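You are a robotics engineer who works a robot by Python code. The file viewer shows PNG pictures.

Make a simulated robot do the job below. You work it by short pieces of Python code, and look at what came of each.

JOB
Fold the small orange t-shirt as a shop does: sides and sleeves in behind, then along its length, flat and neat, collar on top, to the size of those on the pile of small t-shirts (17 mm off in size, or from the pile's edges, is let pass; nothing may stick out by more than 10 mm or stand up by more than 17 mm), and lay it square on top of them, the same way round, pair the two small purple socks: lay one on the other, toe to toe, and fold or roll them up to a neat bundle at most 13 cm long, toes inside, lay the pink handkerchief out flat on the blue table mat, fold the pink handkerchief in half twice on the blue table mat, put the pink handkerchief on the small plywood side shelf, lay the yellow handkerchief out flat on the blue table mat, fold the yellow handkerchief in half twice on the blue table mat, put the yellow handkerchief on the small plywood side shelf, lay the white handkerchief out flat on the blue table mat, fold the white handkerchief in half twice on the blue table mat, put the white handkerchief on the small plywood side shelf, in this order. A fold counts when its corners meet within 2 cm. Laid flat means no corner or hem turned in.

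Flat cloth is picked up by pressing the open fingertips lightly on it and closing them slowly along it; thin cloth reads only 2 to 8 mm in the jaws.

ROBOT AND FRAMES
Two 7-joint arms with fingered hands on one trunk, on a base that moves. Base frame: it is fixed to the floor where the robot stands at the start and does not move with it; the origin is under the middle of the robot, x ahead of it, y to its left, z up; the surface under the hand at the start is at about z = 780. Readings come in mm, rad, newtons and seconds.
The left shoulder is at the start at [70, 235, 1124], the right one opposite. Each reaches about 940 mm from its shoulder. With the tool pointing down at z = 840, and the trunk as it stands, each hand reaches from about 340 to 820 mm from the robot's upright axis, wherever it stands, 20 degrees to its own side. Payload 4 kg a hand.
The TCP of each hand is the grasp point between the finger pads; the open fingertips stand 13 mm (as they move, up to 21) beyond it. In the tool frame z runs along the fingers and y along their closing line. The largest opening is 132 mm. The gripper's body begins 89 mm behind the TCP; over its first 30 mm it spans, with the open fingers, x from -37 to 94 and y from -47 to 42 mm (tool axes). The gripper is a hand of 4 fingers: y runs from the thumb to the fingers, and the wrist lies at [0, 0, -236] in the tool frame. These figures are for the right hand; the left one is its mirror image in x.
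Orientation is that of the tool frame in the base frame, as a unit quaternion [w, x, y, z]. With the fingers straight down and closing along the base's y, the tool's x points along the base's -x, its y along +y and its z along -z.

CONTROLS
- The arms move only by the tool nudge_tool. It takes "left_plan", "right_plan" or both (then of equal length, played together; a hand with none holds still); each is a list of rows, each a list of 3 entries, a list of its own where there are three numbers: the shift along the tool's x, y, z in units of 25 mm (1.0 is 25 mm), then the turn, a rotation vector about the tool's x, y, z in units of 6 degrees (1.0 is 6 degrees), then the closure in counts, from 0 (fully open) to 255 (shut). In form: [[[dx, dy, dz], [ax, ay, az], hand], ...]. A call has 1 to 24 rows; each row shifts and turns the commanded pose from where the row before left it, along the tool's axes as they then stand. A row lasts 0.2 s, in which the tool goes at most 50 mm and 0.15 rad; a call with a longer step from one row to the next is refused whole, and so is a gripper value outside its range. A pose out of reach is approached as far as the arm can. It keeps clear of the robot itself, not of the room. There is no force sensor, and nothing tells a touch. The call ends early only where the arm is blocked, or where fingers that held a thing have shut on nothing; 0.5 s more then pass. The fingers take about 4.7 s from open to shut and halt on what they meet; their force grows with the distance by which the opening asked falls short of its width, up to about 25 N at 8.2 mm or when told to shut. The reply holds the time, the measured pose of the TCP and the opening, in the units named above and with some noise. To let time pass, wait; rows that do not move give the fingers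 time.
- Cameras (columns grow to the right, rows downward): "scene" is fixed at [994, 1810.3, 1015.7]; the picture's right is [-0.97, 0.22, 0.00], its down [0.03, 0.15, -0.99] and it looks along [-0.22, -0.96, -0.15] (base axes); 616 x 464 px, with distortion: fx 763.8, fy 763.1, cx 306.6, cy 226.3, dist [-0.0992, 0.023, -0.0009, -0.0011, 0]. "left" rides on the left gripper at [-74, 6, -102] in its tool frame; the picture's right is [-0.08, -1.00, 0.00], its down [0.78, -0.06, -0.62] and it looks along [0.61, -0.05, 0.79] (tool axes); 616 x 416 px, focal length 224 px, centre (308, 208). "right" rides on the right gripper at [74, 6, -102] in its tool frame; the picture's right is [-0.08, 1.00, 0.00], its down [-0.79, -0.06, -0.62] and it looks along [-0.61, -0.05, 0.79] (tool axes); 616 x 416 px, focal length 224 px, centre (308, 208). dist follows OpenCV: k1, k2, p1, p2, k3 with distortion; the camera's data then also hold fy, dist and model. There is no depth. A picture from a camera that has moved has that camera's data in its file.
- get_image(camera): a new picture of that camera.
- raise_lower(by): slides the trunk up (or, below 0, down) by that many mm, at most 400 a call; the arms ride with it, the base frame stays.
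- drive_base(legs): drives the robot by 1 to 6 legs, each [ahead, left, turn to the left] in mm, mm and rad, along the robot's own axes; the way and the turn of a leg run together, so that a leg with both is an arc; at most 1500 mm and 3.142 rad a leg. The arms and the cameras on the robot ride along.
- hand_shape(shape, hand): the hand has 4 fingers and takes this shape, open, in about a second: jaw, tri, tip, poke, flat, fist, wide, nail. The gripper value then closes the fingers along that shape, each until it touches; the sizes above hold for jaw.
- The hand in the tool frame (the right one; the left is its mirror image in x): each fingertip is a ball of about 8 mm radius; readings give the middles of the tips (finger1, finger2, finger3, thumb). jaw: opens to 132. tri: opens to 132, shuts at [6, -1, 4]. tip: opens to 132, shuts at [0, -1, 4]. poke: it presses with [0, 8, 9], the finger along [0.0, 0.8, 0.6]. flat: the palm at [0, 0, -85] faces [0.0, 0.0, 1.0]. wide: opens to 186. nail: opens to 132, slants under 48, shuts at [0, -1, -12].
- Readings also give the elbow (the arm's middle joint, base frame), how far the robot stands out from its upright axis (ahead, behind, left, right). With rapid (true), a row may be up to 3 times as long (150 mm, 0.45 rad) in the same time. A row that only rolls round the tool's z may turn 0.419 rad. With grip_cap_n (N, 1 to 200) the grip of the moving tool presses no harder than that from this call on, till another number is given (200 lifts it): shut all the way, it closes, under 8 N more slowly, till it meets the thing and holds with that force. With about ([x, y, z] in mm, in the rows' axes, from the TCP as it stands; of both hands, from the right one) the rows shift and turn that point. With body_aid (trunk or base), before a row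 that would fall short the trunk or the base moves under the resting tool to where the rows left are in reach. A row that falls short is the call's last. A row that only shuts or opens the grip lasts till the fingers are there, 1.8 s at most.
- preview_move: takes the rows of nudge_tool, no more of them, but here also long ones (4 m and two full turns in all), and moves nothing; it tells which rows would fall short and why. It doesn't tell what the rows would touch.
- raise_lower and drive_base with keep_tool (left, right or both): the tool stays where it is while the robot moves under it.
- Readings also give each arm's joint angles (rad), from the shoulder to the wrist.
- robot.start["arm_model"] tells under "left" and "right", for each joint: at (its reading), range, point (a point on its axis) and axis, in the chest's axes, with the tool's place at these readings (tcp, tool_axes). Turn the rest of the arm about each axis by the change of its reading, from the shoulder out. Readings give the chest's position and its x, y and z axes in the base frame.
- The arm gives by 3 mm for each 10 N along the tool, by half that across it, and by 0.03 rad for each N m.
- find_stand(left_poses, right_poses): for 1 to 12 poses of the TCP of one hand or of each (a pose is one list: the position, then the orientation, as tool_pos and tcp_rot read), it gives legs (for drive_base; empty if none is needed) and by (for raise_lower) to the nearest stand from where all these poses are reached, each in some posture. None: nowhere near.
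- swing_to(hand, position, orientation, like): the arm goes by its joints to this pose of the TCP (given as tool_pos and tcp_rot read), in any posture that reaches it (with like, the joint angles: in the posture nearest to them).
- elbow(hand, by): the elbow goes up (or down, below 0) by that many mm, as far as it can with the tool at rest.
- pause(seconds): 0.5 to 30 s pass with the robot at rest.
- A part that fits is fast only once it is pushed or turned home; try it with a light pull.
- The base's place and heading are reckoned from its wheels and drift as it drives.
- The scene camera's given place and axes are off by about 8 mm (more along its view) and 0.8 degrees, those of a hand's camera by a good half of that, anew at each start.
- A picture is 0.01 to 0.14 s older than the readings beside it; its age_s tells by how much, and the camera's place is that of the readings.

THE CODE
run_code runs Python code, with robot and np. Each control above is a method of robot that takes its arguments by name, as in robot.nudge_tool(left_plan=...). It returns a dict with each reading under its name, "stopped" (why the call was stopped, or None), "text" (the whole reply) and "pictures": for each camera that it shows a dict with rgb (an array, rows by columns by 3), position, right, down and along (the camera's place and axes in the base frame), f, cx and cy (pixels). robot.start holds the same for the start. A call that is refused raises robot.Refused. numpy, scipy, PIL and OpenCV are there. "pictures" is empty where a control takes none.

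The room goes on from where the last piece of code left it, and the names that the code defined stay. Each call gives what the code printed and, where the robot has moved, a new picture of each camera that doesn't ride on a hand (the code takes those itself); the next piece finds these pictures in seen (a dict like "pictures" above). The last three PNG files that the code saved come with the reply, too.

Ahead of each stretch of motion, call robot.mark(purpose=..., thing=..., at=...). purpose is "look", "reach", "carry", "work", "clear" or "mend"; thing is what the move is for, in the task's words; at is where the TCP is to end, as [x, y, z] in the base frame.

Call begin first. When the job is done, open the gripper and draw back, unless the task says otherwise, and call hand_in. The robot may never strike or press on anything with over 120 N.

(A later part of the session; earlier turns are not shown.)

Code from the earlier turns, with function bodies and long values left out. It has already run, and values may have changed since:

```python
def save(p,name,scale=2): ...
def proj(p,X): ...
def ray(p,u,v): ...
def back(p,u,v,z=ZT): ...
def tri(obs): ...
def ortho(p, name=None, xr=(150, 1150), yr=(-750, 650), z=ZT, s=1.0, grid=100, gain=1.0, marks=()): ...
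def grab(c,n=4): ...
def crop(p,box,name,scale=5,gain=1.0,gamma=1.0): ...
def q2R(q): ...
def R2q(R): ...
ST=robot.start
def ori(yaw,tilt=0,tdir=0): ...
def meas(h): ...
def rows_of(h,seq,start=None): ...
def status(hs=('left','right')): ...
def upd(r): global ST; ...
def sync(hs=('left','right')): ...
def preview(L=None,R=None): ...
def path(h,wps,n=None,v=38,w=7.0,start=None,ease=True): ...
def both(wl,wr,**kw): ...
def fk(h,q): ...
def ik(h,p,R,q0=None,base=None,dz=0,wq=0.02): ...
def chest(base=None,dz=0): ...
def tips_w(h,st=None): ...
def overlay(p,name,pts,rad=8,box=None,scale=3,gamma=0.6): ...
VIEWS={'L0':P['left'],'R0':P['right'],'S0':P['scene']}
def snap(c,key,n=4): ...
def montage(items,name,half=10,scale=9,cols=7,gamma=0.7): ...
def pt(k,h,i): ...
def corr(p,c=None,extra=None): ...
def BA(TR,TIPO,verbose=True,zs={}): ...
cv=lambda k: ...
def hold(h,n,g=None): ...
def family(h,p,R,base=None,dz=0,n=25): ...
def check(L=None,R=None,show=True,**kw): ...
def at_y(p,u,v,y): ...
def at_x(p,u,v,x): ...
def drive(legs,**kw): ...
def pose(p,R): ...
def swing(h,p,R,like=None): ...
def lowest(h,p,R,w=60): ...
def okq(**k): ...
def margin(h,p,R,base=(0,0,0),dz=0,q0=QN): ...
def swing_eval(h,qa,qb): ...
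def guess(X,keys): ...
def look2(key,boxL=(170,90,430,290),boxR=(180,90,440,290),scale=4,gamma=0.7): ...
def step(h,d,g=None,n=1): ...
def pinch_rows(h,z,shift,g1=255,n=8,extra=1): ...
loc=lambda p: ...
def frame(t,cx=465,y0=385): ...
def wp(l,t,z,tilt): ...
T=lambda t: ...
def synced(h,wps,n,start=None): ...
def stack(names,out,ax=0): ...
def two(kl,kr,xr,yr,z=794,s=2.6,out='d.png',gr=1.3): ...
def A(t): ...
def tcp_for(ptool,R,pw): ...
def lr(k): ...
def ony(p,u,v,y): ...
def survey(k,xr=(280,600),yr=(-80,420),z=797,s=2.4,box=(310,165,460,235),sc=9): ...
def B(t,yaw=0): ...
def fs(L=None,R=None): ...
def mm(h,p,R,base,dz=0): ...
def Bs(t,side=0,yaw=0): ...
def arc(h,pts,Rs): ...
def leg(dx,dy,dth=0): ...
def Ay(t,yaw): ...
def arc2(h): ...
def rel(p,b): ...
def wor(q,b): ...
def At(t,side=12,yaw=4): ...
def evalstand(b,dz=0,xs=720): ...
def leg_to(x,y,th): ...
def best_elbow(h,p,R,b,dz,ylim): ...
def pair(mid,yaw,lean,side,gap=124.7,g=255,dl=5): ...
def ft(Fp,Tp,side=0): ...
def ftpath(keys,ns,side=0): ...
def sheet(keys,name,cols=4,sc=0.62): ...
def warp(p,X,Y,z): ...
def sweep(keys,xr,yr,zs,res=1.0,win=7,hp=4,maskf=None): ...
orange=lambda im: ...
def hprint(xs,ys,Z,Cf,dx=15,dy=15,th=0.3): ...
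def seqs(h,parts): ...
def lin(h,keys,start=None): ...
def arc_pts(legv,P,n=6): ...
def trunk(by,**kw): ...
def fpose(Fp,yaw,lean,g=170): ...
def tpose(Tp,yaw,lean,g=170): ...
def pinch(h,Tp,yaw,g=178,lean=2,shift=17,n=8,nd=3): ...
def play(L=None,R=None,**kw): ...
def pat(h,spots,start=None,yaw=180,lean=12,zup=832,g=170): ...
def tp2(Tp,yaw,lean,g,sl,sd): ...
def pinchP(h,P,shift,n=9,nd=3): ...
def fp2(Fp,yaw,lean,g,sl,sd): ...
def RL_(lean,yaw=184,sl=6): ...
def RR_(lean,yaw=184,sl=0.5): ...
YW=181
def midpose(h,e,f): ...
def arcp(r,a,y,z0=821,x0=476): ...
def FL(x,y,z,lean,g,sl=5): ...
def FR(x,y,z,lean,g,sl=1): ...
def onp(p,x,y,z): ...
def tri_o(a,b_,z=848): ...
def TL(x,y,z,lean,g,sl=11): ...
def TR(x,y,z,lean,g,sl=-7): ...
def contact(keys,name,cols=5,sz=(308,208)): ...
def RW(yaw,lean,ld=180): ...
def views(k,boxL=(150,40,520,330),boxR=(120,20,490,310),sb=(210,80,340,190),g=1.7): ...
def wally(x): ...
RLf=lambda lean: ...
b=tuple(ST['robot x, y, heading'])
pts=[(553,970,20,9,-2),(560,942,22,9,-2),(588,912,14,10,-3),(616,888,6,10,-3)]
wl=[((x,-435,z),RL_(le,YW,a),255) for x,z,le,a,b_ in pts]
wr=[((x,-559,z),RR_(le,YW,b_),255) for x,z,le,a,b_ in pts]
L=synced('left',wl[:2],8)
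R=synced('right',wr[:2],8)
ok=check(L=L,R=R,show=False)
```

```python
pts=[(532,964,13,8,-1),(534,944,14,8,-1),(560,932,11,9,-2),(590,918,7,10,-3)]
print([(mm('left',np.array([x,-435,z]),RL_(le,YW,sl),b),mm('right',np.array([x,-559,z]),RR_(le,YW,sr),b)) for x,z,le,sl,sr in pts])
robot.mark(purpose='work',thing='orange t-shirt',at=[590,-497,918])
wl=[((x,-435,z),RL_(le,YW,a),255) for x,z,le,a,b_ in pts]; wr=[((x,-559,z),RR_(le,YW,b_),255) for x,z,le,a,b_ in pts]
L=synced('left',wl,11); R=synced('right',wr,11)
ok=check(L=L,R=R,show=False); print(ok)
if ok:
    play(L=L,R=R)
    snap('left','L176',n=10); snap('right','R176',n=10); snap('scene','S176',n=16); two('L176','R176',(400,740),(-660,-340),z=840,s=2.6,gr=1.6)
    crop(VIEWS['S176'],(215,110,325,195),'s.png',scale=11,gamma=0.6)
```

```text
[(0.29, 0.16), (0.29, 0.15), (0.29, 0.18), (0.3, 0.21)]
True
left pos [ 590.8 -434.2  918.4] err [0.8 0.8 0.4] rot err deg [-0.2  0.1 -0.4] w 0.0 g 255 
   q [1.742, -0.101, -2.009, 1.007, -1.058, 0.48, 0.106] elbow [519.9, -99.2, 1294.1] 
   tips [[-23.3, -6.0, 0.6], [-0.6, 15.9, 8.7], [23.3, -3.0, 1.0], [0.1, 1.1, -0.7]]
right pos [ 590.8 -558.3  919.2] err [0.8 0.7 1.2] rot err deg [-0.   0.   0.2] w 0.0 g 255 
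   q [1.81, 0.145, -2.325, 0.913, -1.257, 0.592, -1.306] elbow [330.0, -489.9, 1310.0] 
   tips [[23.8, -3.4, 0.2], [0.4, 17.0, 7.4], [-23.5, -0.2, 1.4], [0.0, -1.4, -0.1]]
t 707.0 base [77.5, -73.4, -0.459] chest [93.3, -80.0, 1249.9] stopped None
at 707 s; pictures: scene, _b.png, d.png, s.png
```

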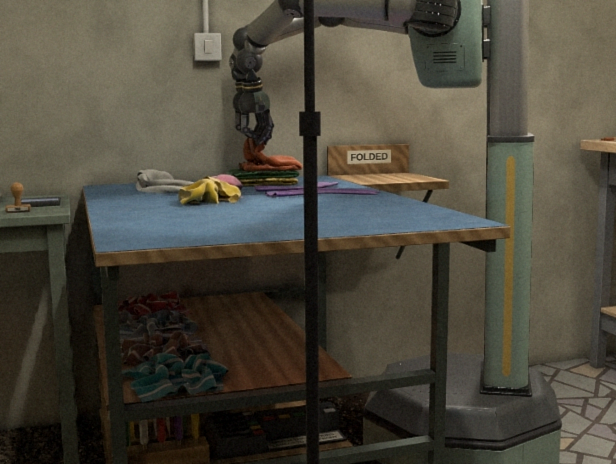

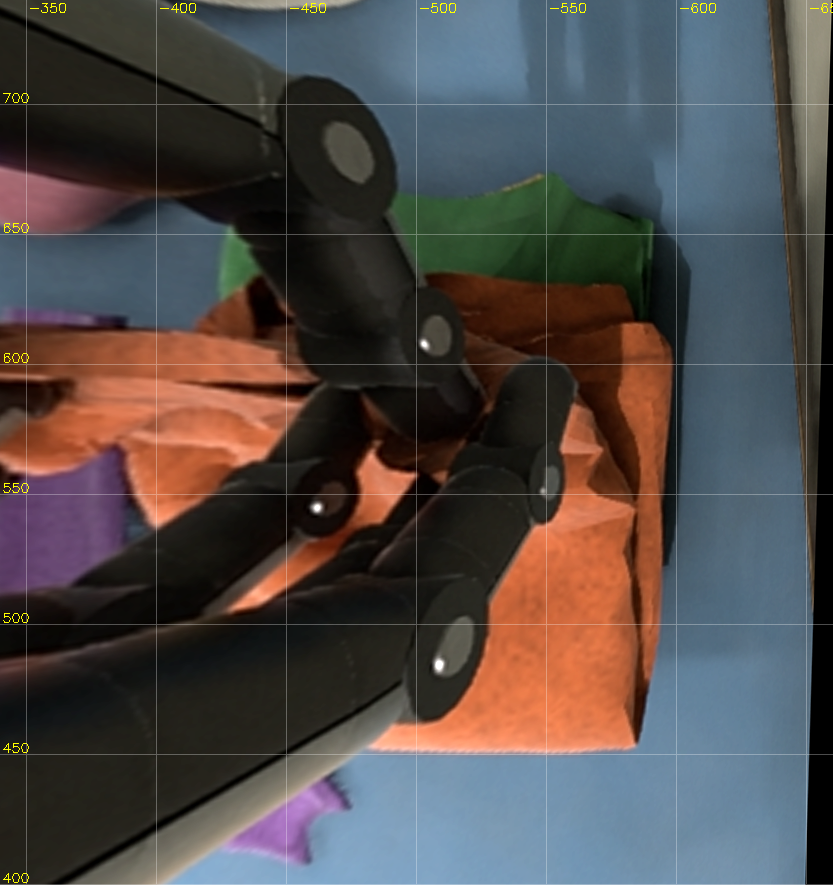

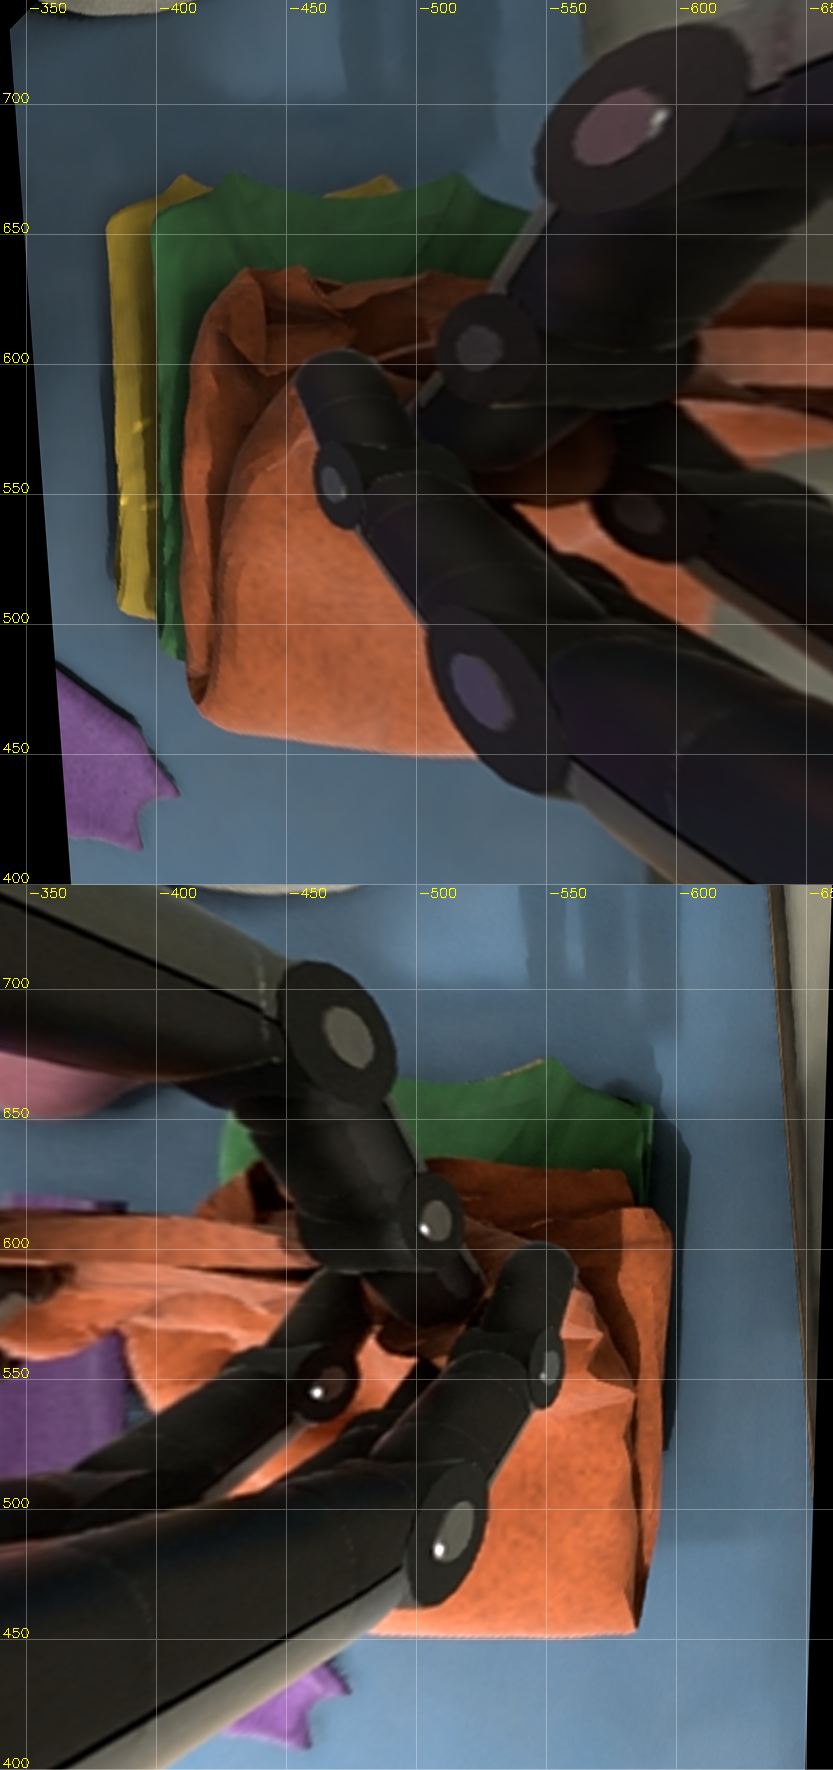

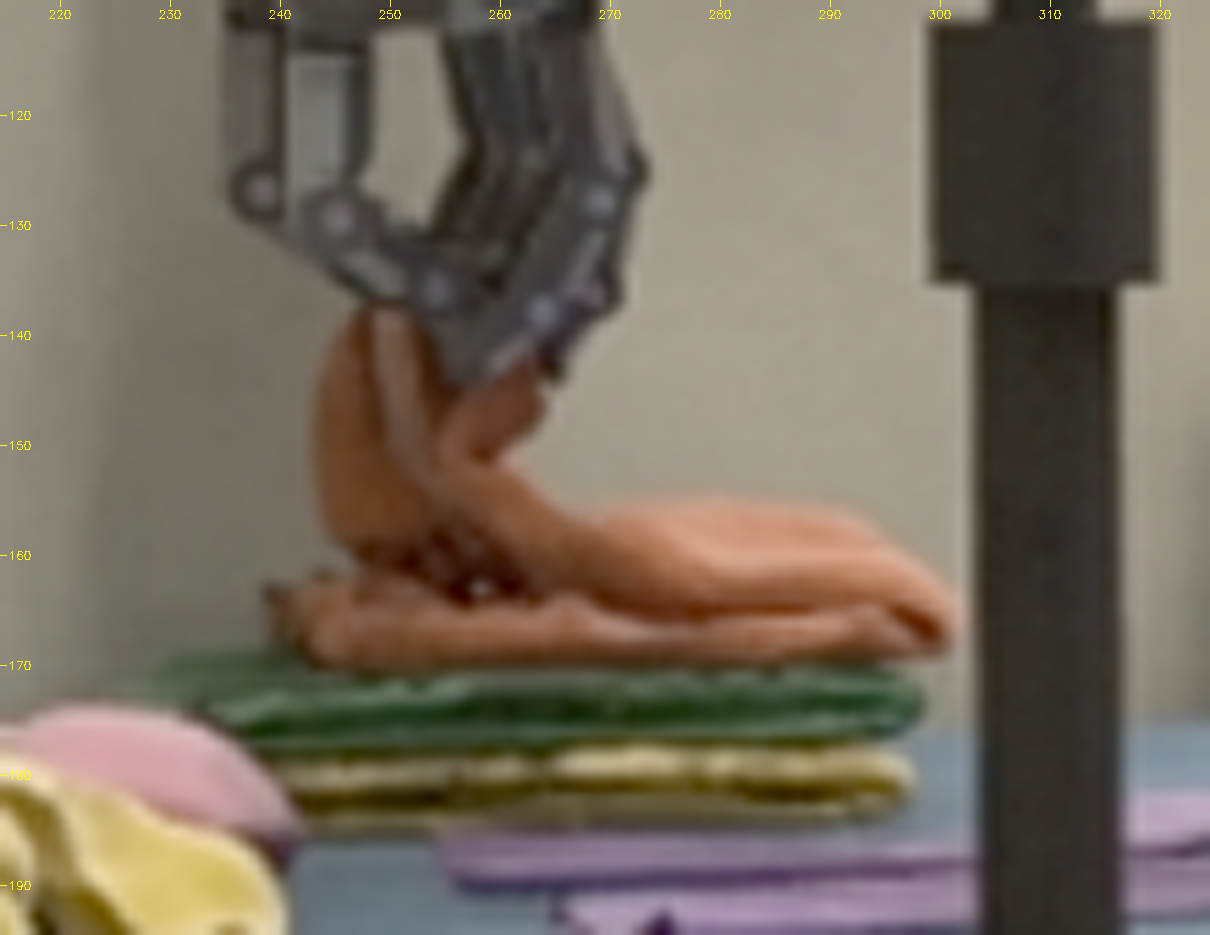

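```python
robot.mark(purpose='work',thing='orange t-shirt',at=[632,-497,878])
wl=[((616,-434,898),RL_(5,YW,10),255),((631,-433,877),RL_(3,YW,10),255)]
wr=[((617,-560,900),RR_(4,YW,-3),255),((633,-561,880),RR_(2,YW,-4),255)]
L=synced('left',wl,6); R=synced('right',wr,6)
ok=check(L=L,R=R,show=False); print(ok)
if ok:
    play(L=L,R=R)
    snap('left','L177',n=10); snap('right','R177',n=10); snap('scene','S177',n=16); two('L177','R177',(400,740),(-660,-340),z=848,s=2.6,gr=1.6); lr('177')
    crop(VIEWS['S177'],(205,120,315,195),'s.png',scale=11,gamma=0.6)
```

```text
True
left pos [ 631.7 -432.5  877.4] err [0.7 0.5 0.4] rot err deg [ 0.2  0.1 -0.2] w 0.0 g 255 
   q [1.67, -0.154, -2.103, 0.852, -1.007, 0.466, 0.042] elbow [512.1, -113.1, 1266.2] 
   tips [[-23.3, -6.0, 0.6], [-0.6, 15.9, 8.7], [23.3, -3.0, 1.0], [0.1, 1.1, -0.7]]
right pos [ 634.3 -559.   881.6] err [1.3 2.  1.6] rot err deg [ 0.2  0.4 -0.1] w 0.0 g 255 
   q [1.7, 0.044, -2.395, 0.702, -1.134, 0.627, -1.299] elbow [350.1, -462.0, 1271.1] 
   tips [[23.8, -3.4, 0.2], [0.4, 17.0, 7.4], [-23.5, -0.2, 1.4], [0.0, -1.4, -0.1]]
t 708.7 base [77.6, -73.4, -0.459] chest [93.2, -80.0, 1249.8] stopped None
at 709 s; pictures: scene, d.png, lr.png, s.png
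```

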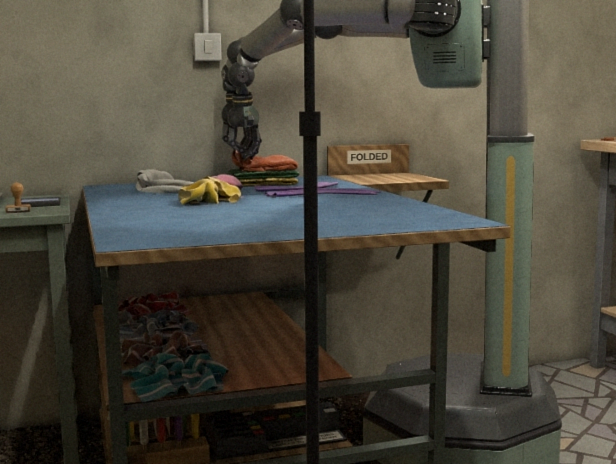

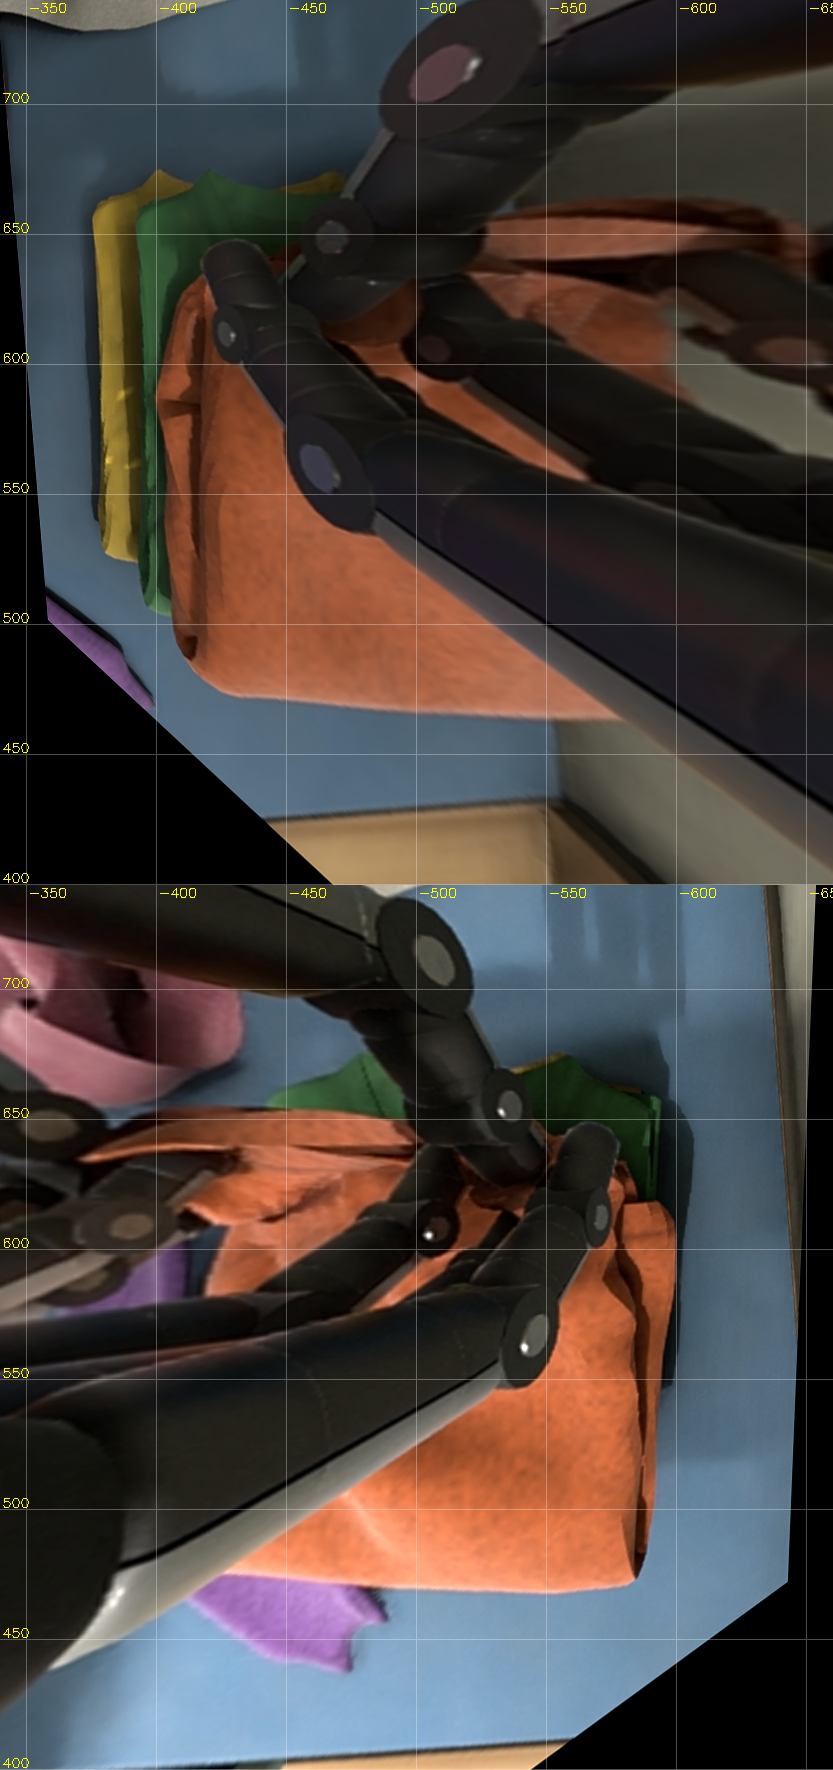

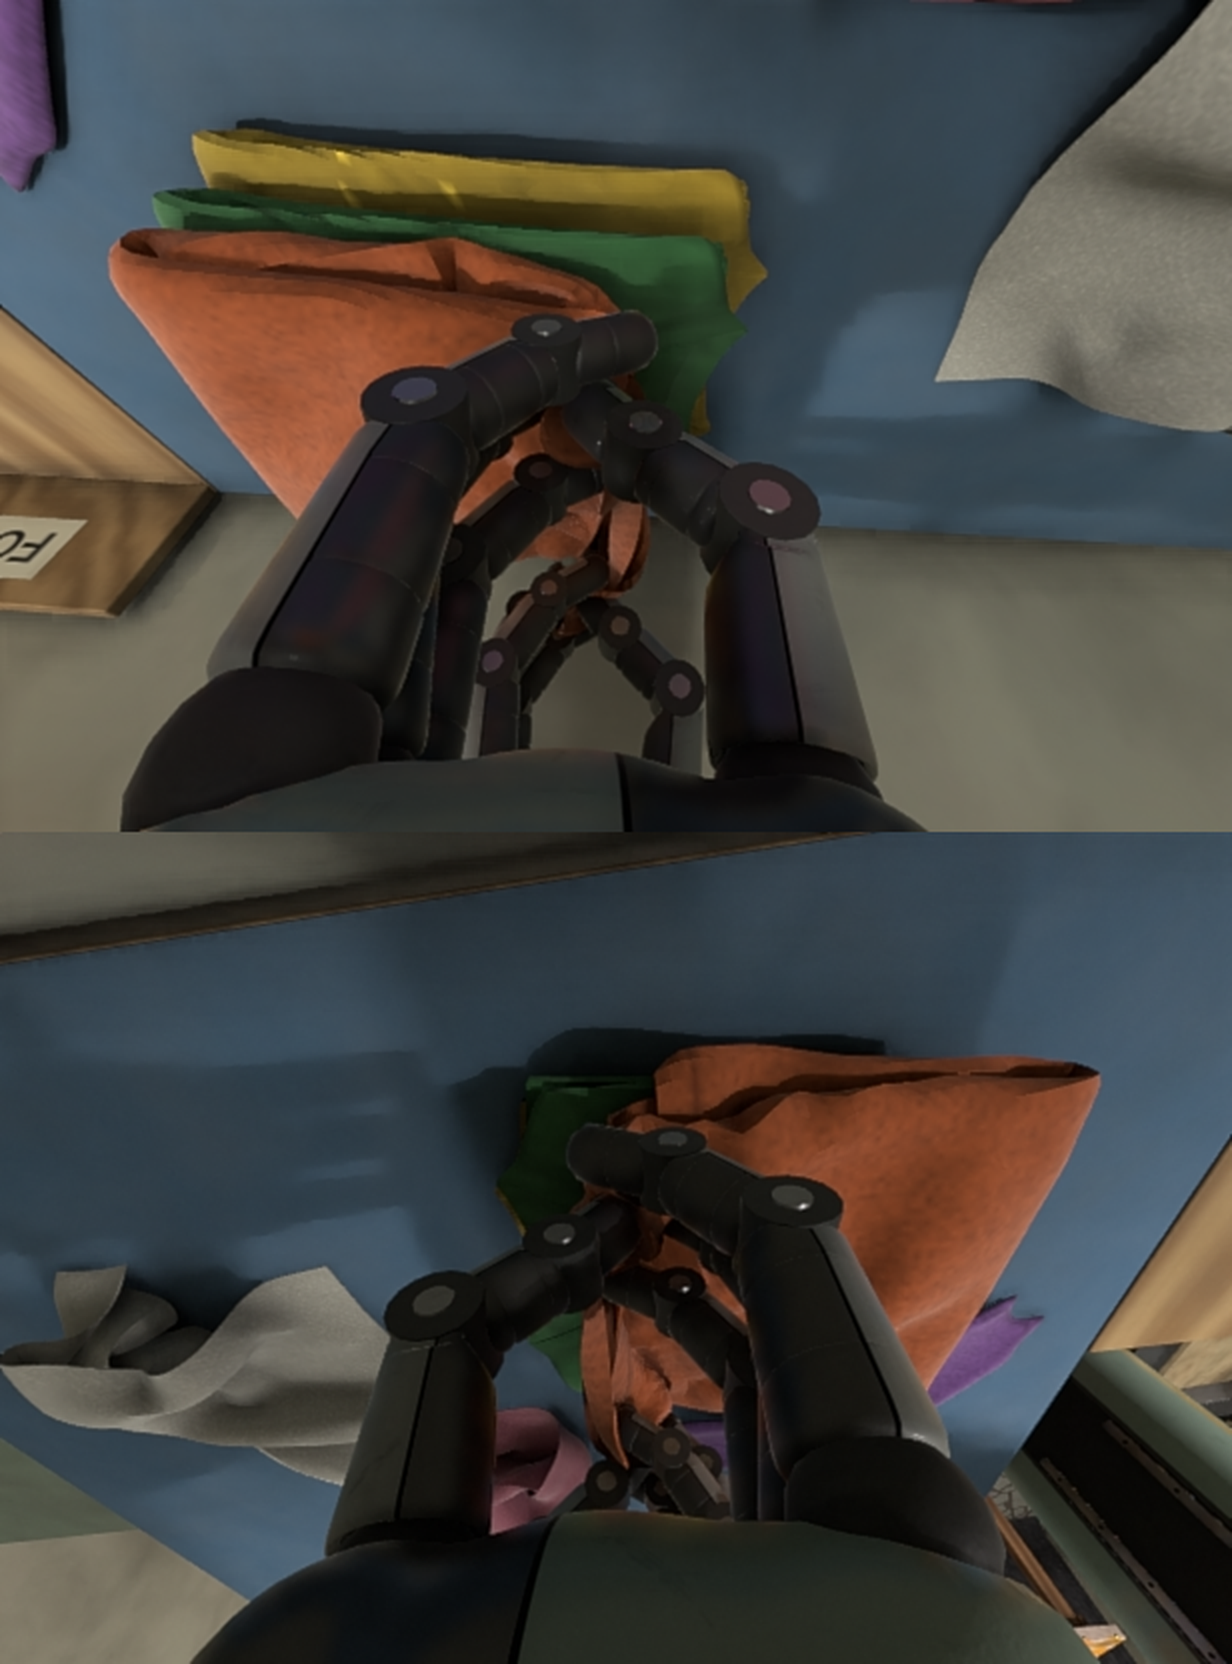

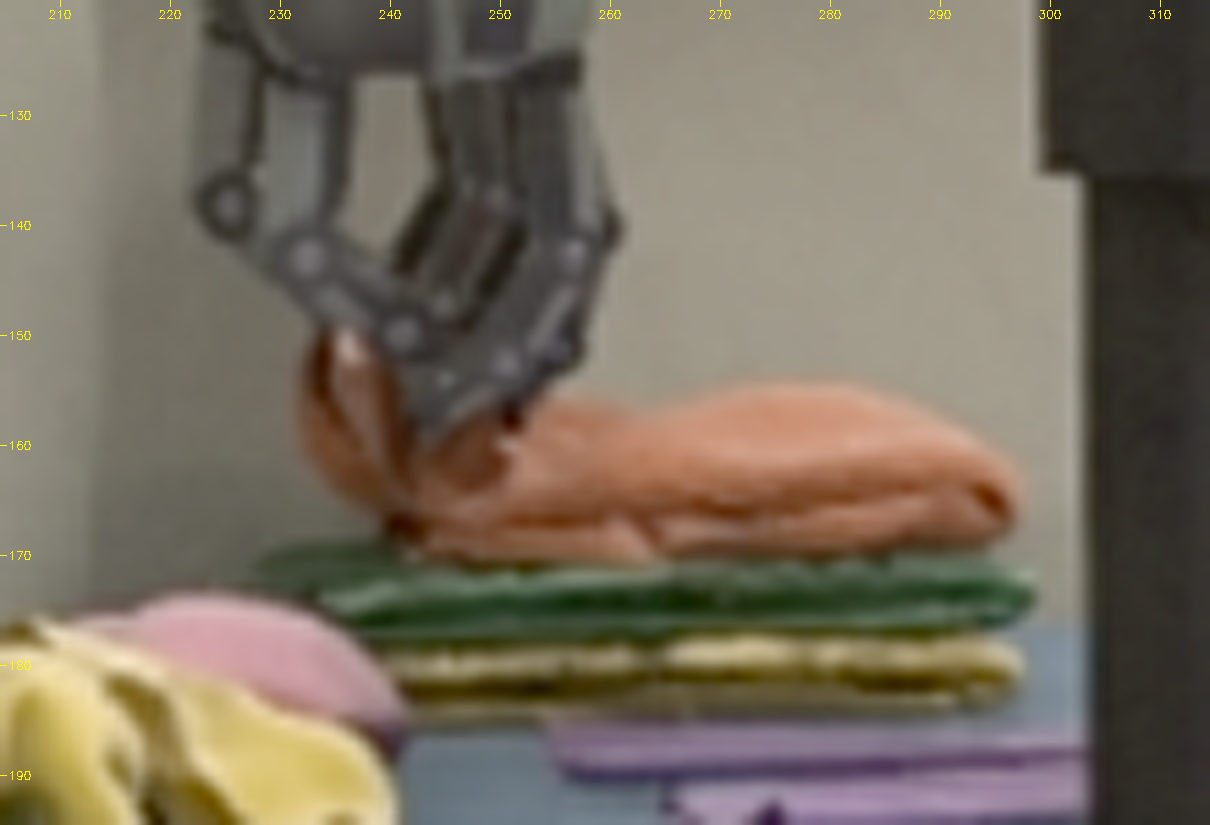

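```python
robot.mark(purpose='clear',thing='orange t-shirt',at=[650,-497,900])
L=lin('left',[FL(632,-433,868,2,160,10)+(10,)]); R=lin('right',[FR(633,-560,871,4,160,-4)+(10,)])
L=[(p,r,160) for p,r,g in L]; R=[(p,r,160) for p,r,g in R]
L+=lin('left',[FL(640,-433,872,8,160,10)+(2,),FL(636,-432,900,10,160,10)+(2,),FL(590,-428,935,6,120,8)+(3,)],start=L[-1])
R+=lin('right',[FR(641,-560,875,9,160,-4)+(2,),FR(637,-559,903,10,160,-4)+(2,),FR(590,-556,935,6,120,-2)+(3,)],start=R[-1])
ok=check(L=L,R=R,show=False); print(ok)
if ok:
    play(L=L,R=R)
    snap('left','L178',n=10); snap('right','R178',n=10); snap('scene','S178',n=16); two('L178','R178',(430,740),(-660,-340),z=850,s=2.8,gr=1.6); lr('178')
    crop(VIEWS['S178'],(205,120,315,195),'s.png',scale=11,gamma=0.6)
```

```text
True
left pos [ 633.5 -422.5  944.4] err [ 1.   3.4 -0. ] rot err deg [ 0.  -0.1 -0.2] w 68.6 g 120.0 
   q [1.834, -0.11, -2.059, 1.084, -1.086, 0.332, 0.175] elbow [514.1, -97.9, 1325.0] 
   tips [[-23.0, 43.4, 4.8], [0.1, 42.2, 5.1], [23.0, 43.4, 5.4], [0.6, -44.0, 2.9]]
right pos [ 634.3 -551.5  947. ] err [1.8 3.4 2.5] rot err deg [0.2 0.  0.1] w 68.9 g 120.0 
   q [1.803, 0.3, -2.054, 1.038, -1.213, 0.33, -1.278] elbow [300.9, -529.9, 1314.1] 
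   tips [[23.1, 43.7, 5.1], [0.4, 42.0, 5.3], [-23.2, 42.4, 4.6], [0.5, -44.1, 4.5]]
t 713.4 base [77.5, -73.4, -0.459] chest [92.9, -80.0, 1250.9] stopped None
at 713 s; pictures: scene, d.png, lr.png, s.png
```

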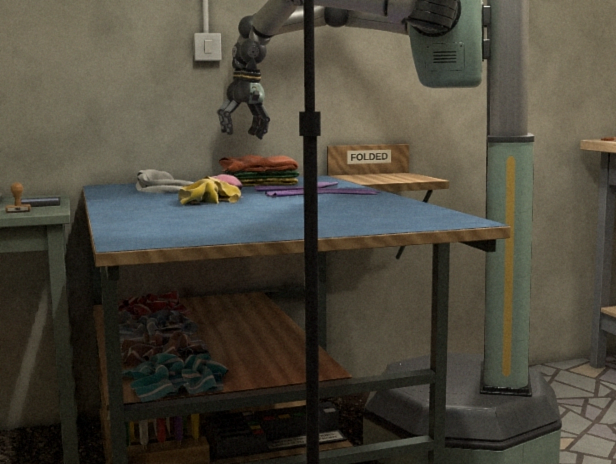

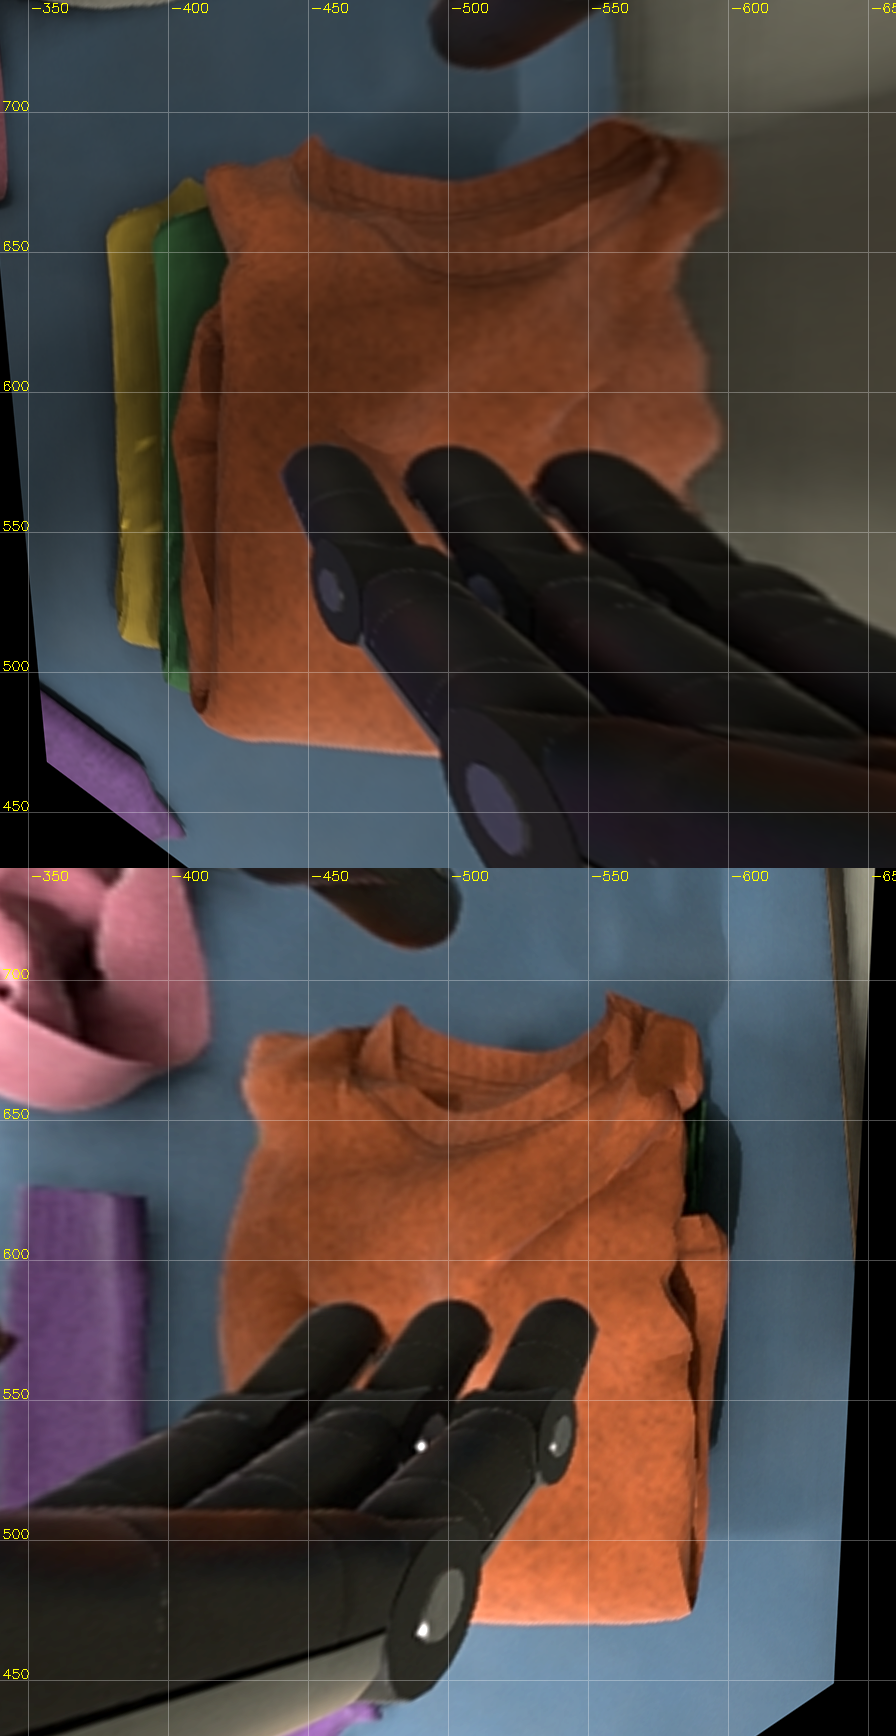

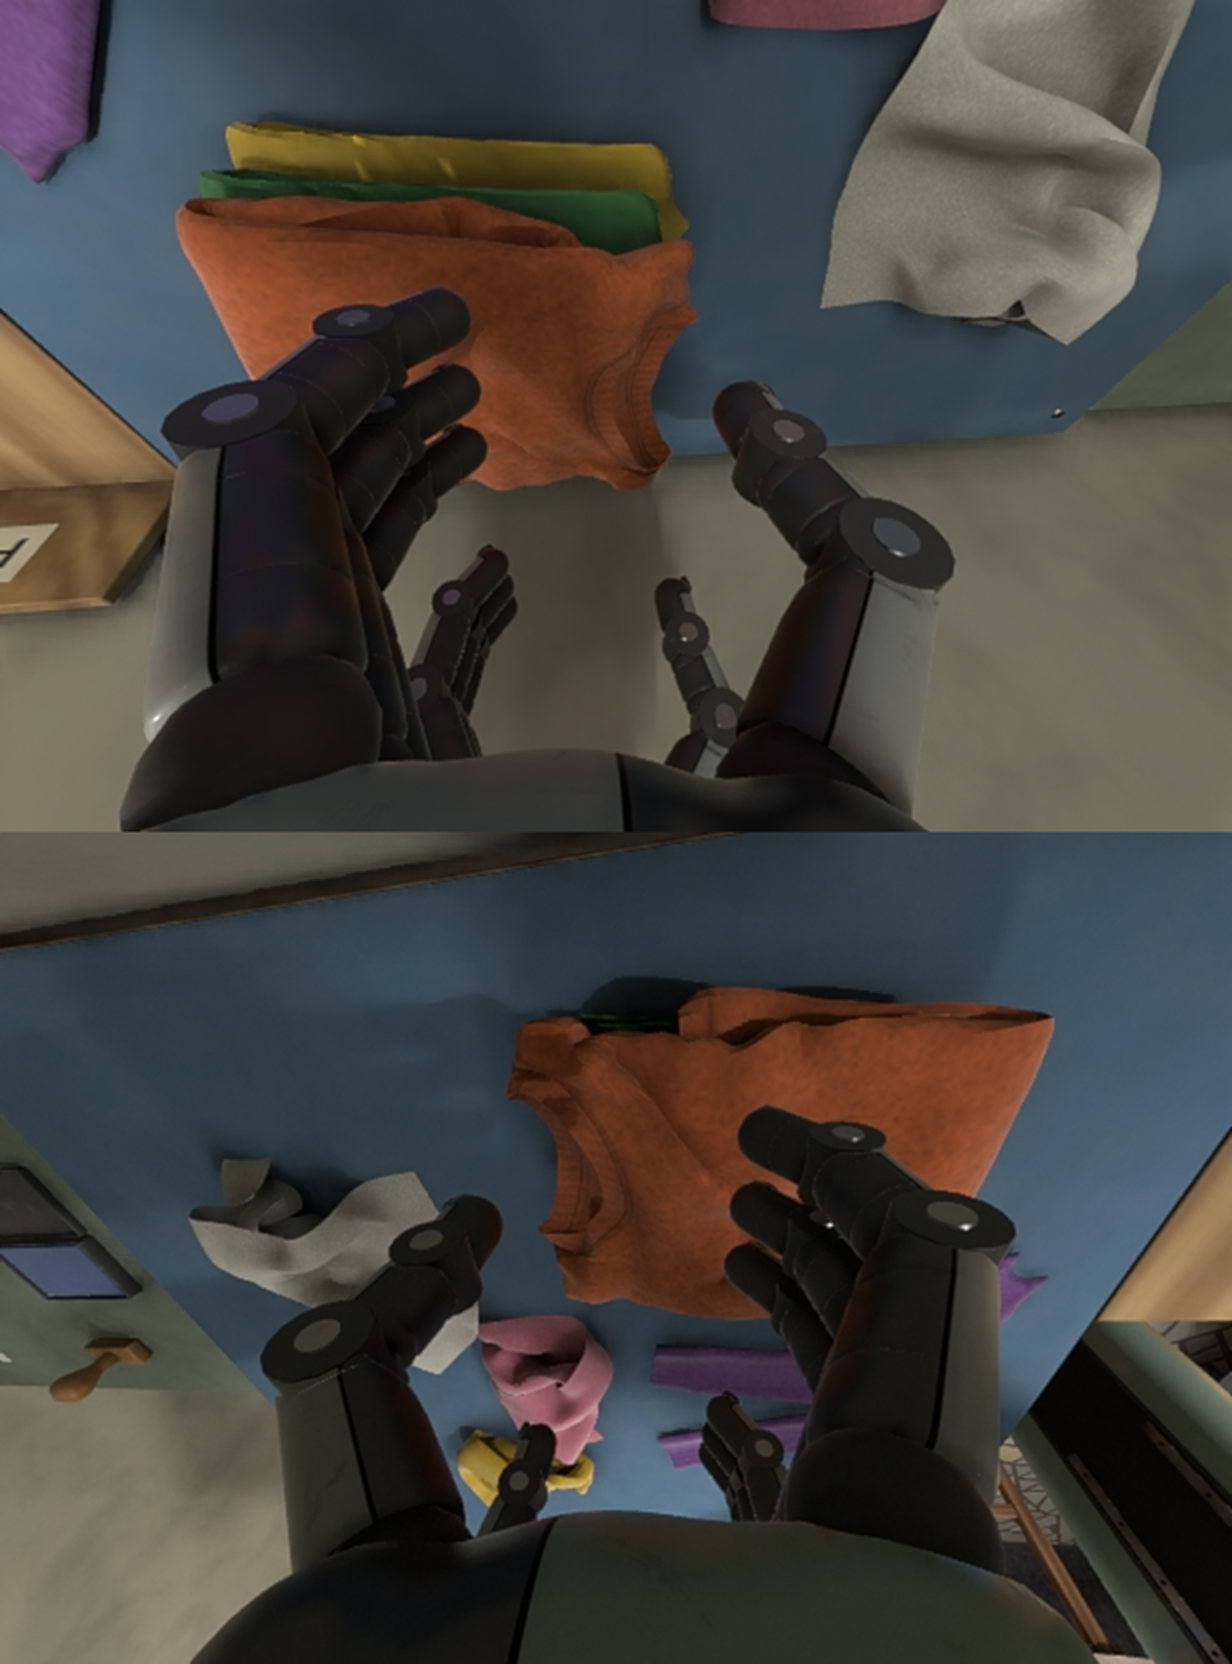

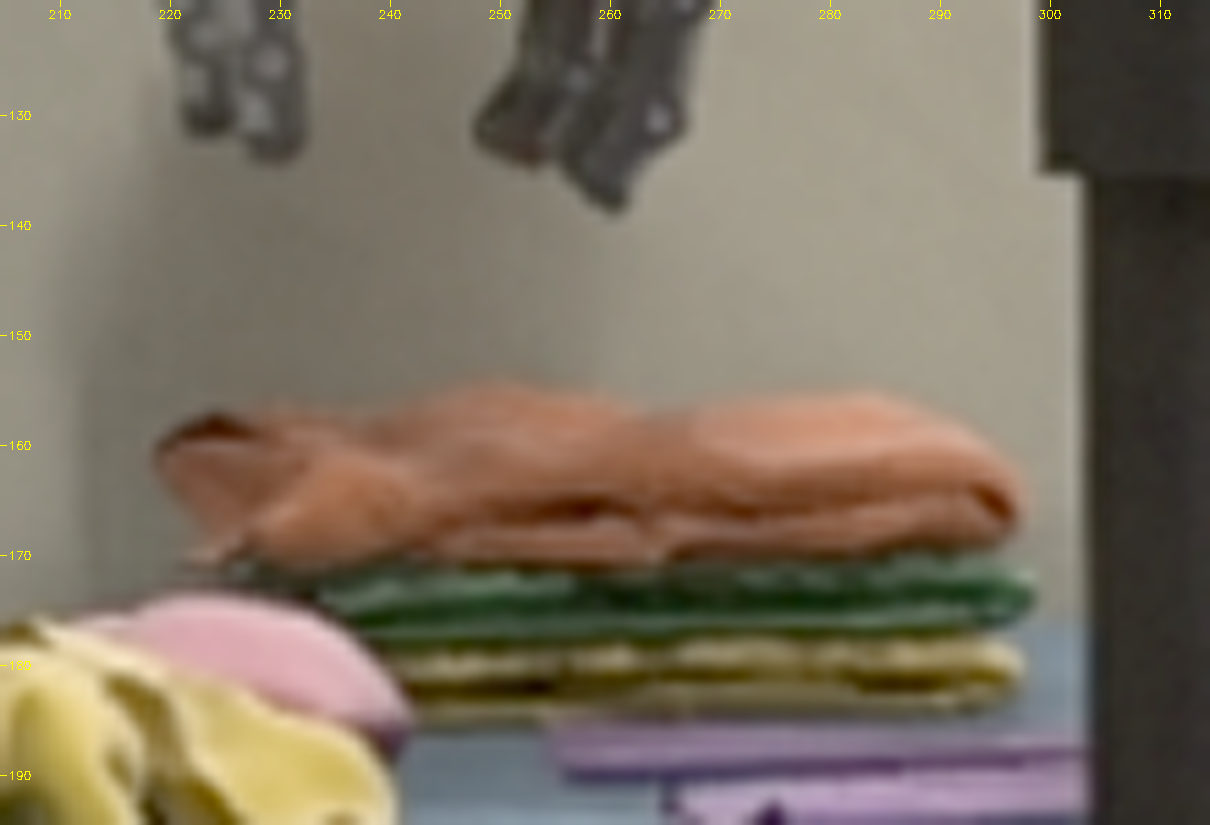

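```python
crop(VIEWS['L178'],(70,50,370,260),'l.png',scale=4.4,gain=1.9,gamma=0.7); crop(VIEWS['R178'],(235,60,545,260),'r.png',scale=4.3,gain=1.9,gamma=0.7)
S=cv('S178')
for P_ in [(470,-410,821),(667,-405,821),(470,-495,821),(600,-495,821),(600,-495,866),(680,-543,821),(690,-555,860),(470,-585,821)]:
    print(P_,np.round(proj(S,np.array(P_,float)),1))
```

```text
(470, -410, 821) [299.8 172. ]
(667, -405, 821) [234.9 174.3]
(470, -495, 821) [293.6 169.7]
(600, -495, 821) [252.2 171.1]
(600, -495, 866) [251.9 156.4]
(680, -543, 821) [224.2 170.7]
(690, -555, 860) [220.2 158. ]
(470, -585, 821) [287.4 167.5]
at 713 s; pictures: l.png, r.png
```

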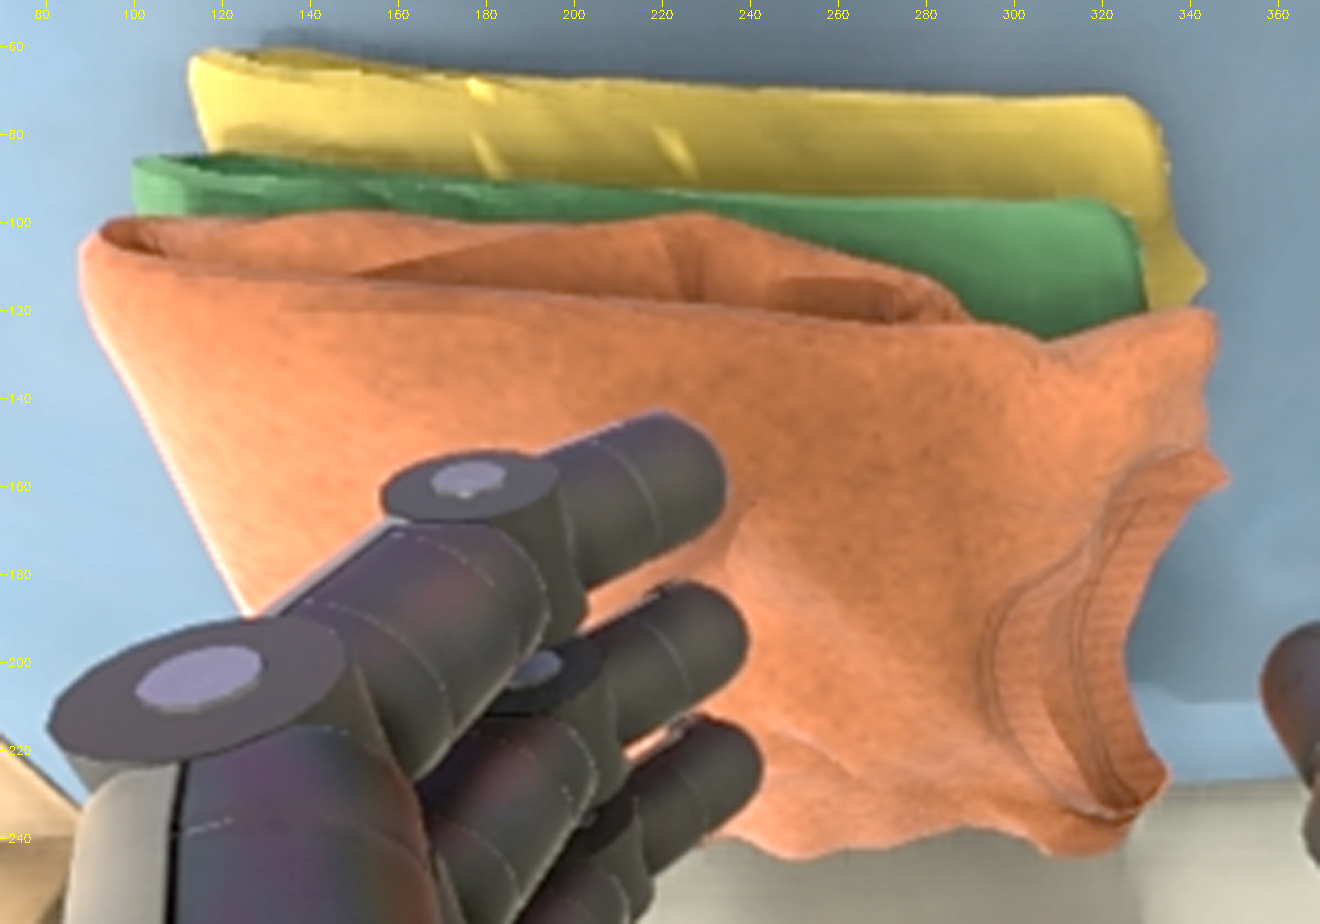

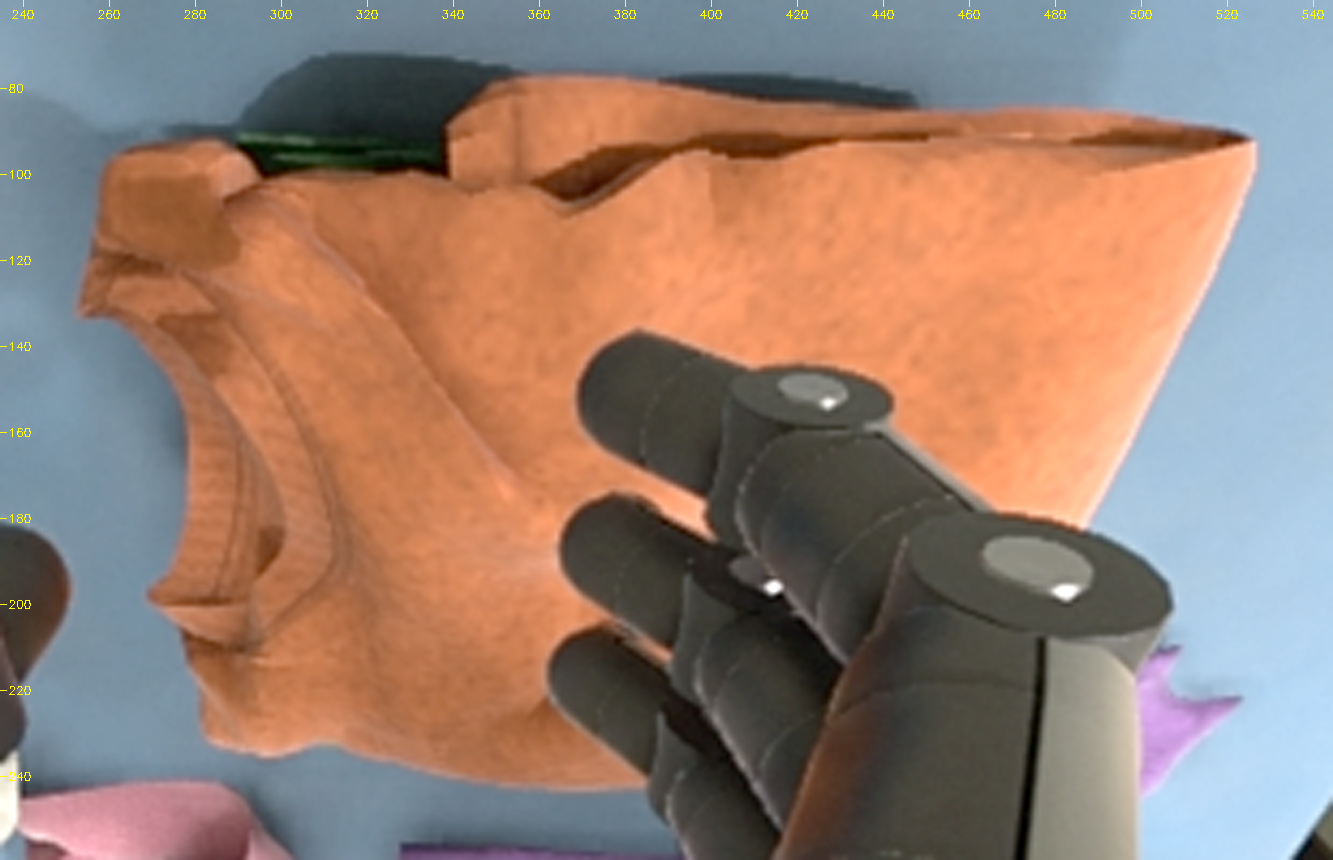

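```python
l,r=cv('L178'),cv('R178')
for nm,a,b in [('neck L',(348.5,159),(269,198.5)),('neck R',(335,226),(253,131.5)),('shoulder L',(345.5,121),(283,231)),('front neck low',(292,200),(315,187))]:
    print(nm,tri([(l,)+a,(r,)+b]))
for nm,p,uv,zs in [('near-left',l,(88,108),(835,845)),('near-right',r,(526,93),(835,845)),('low left bulge',l,(228,98),(825,832)),('top left edge',l,(230,118),(840,848)),('top left notch',l,(307,127),(835,845)),('low right',r,(355,77),(828,836)),('top right',r,(340,101),(845,852)),('R shoulder',r,(262,95),(850,858)),('green far-left',l,(327,98),(815,821)),('green near-left',l,(100,87),(812,818)),('green right',r,(300,91),(810,818))]:
    print(nm,[np.round(back(p,*uv,z),0) for z in zs])
```

```text
neck L (array([ 699.2, -467. ,  827.7]), [array([-0.6, -0.1]), array([-0.5,  0.1])])
neck R (array([ 696.7, -557.9,  849.4]), [array([-0.8, -0.2]), array([-1.2,  0.2])])
shoulder L (array([ 683.9, -420.3,  836.1]), [array([-0.1, -0. ]), array([-0.1,  0. ])])
front neck low (array([ 637.2, -503.1,  857. ]), [array([-0.1, -0. ]), array([-0.1,  0. ])])
near-left [array([ 469., -422.,  835.]), array([ 477., -418.,  845.])]
near-right [array([ 464., -584.,  835.]), array([ 471., -585.,  845.])]
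low left bulge [array([ 578., -411.,  825.]), array([ 580., -408.,  832.])]
top left edge [array([ 581., -422.,  840.]), array([ 582., -418.,  848.])]
top left notch [array([ 649., -429.,  835.]), array([ 647., -424.,  845.])]
low right [array([ 602., -598.,  828.]), array([ 603., -599.,  836.])]
top right [array([ 615., -582.,  845.]), array([ 615., -584.,  852.])]
R shoulder [array([ 681., -589.,  850.]), array([ 679., -590.,  858.])]
green far-left [array([ 668., -409.,  815.]), array([ 667., -406.,  821.])]
green near-left [array([ 471., -414.,  812.]), array([ 475., -411.,  818.])]
green right [array([ 654., -585.,  810.]), array([ 653., -587.,  818.])]
at 713 s; pictures: none, as the robot has not moved
```

```python
robot.mark(purpose='mend',thing='orange t-shirt',at=[496,-497,857])
wl=[FL(500,-434,915,3,170,6),FL(470,-437,890,1,186,5)]; wr=[FR(500,-557,915,3,170,0),FR(468,-560,892,1,186,0)]
L=synced('left',wl,7); R=synced('right',wr,7)
ok=check(L=L,R=R,show=False); print(ok)
if ok:
    play(L=L,R=R)
    snap('left','L179',n=10); snap('right','R179',n=10); snap('scene','S179',n=16); lr('179')
    two('L179','R179',(430,740),(-660,-340),z=853,s=2.8,gr=1.4)
    crop(VIEWS['S179'],(205,120,315,195),'s.png',scale=11,gamma=0.6)
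```

```text
True
left pos [ 497.2 -433.8  895.7] err [1.1 2.3 0.3] rot err deg [-0.3 -0.2  0.2] w 33.9 g 186 
   q [1.744, -0.19, -1.955, 1.269, -1.134, 0.215, 0.405] elbow [500.1, -122.9, 1296.0] 
   tips [[-22.7, 25.9, 6.7], [0.2, 25.5, 5.6], [23.1, 26.3, 6.6], [0.1, -26.1, 4.5]]
right pos [ 495.2 -557.5  898.7] err [1.1 2.  1.2] rot err deg [-0.2 -0.5 -0. ] w 35.0 g 186 
   q [1.791, 0.66, -2.021, 1.581, -1.229, 0.143, -1.131] elbow [208.0, -612.0, 1300.1] 
   tips [[23.2, 25.5, 5.1], [0.0, 25.6, 4.9], [-22.5, 26.1, 4.7], [-0.5, -27.4, 2.2]]
t 715.2 base [77.6, -73.4, -0.459] chest [91.5, -80.8, 1250.8] stopped None
at 715 s; pictures: scene, _b.png, d.png, s.png
```

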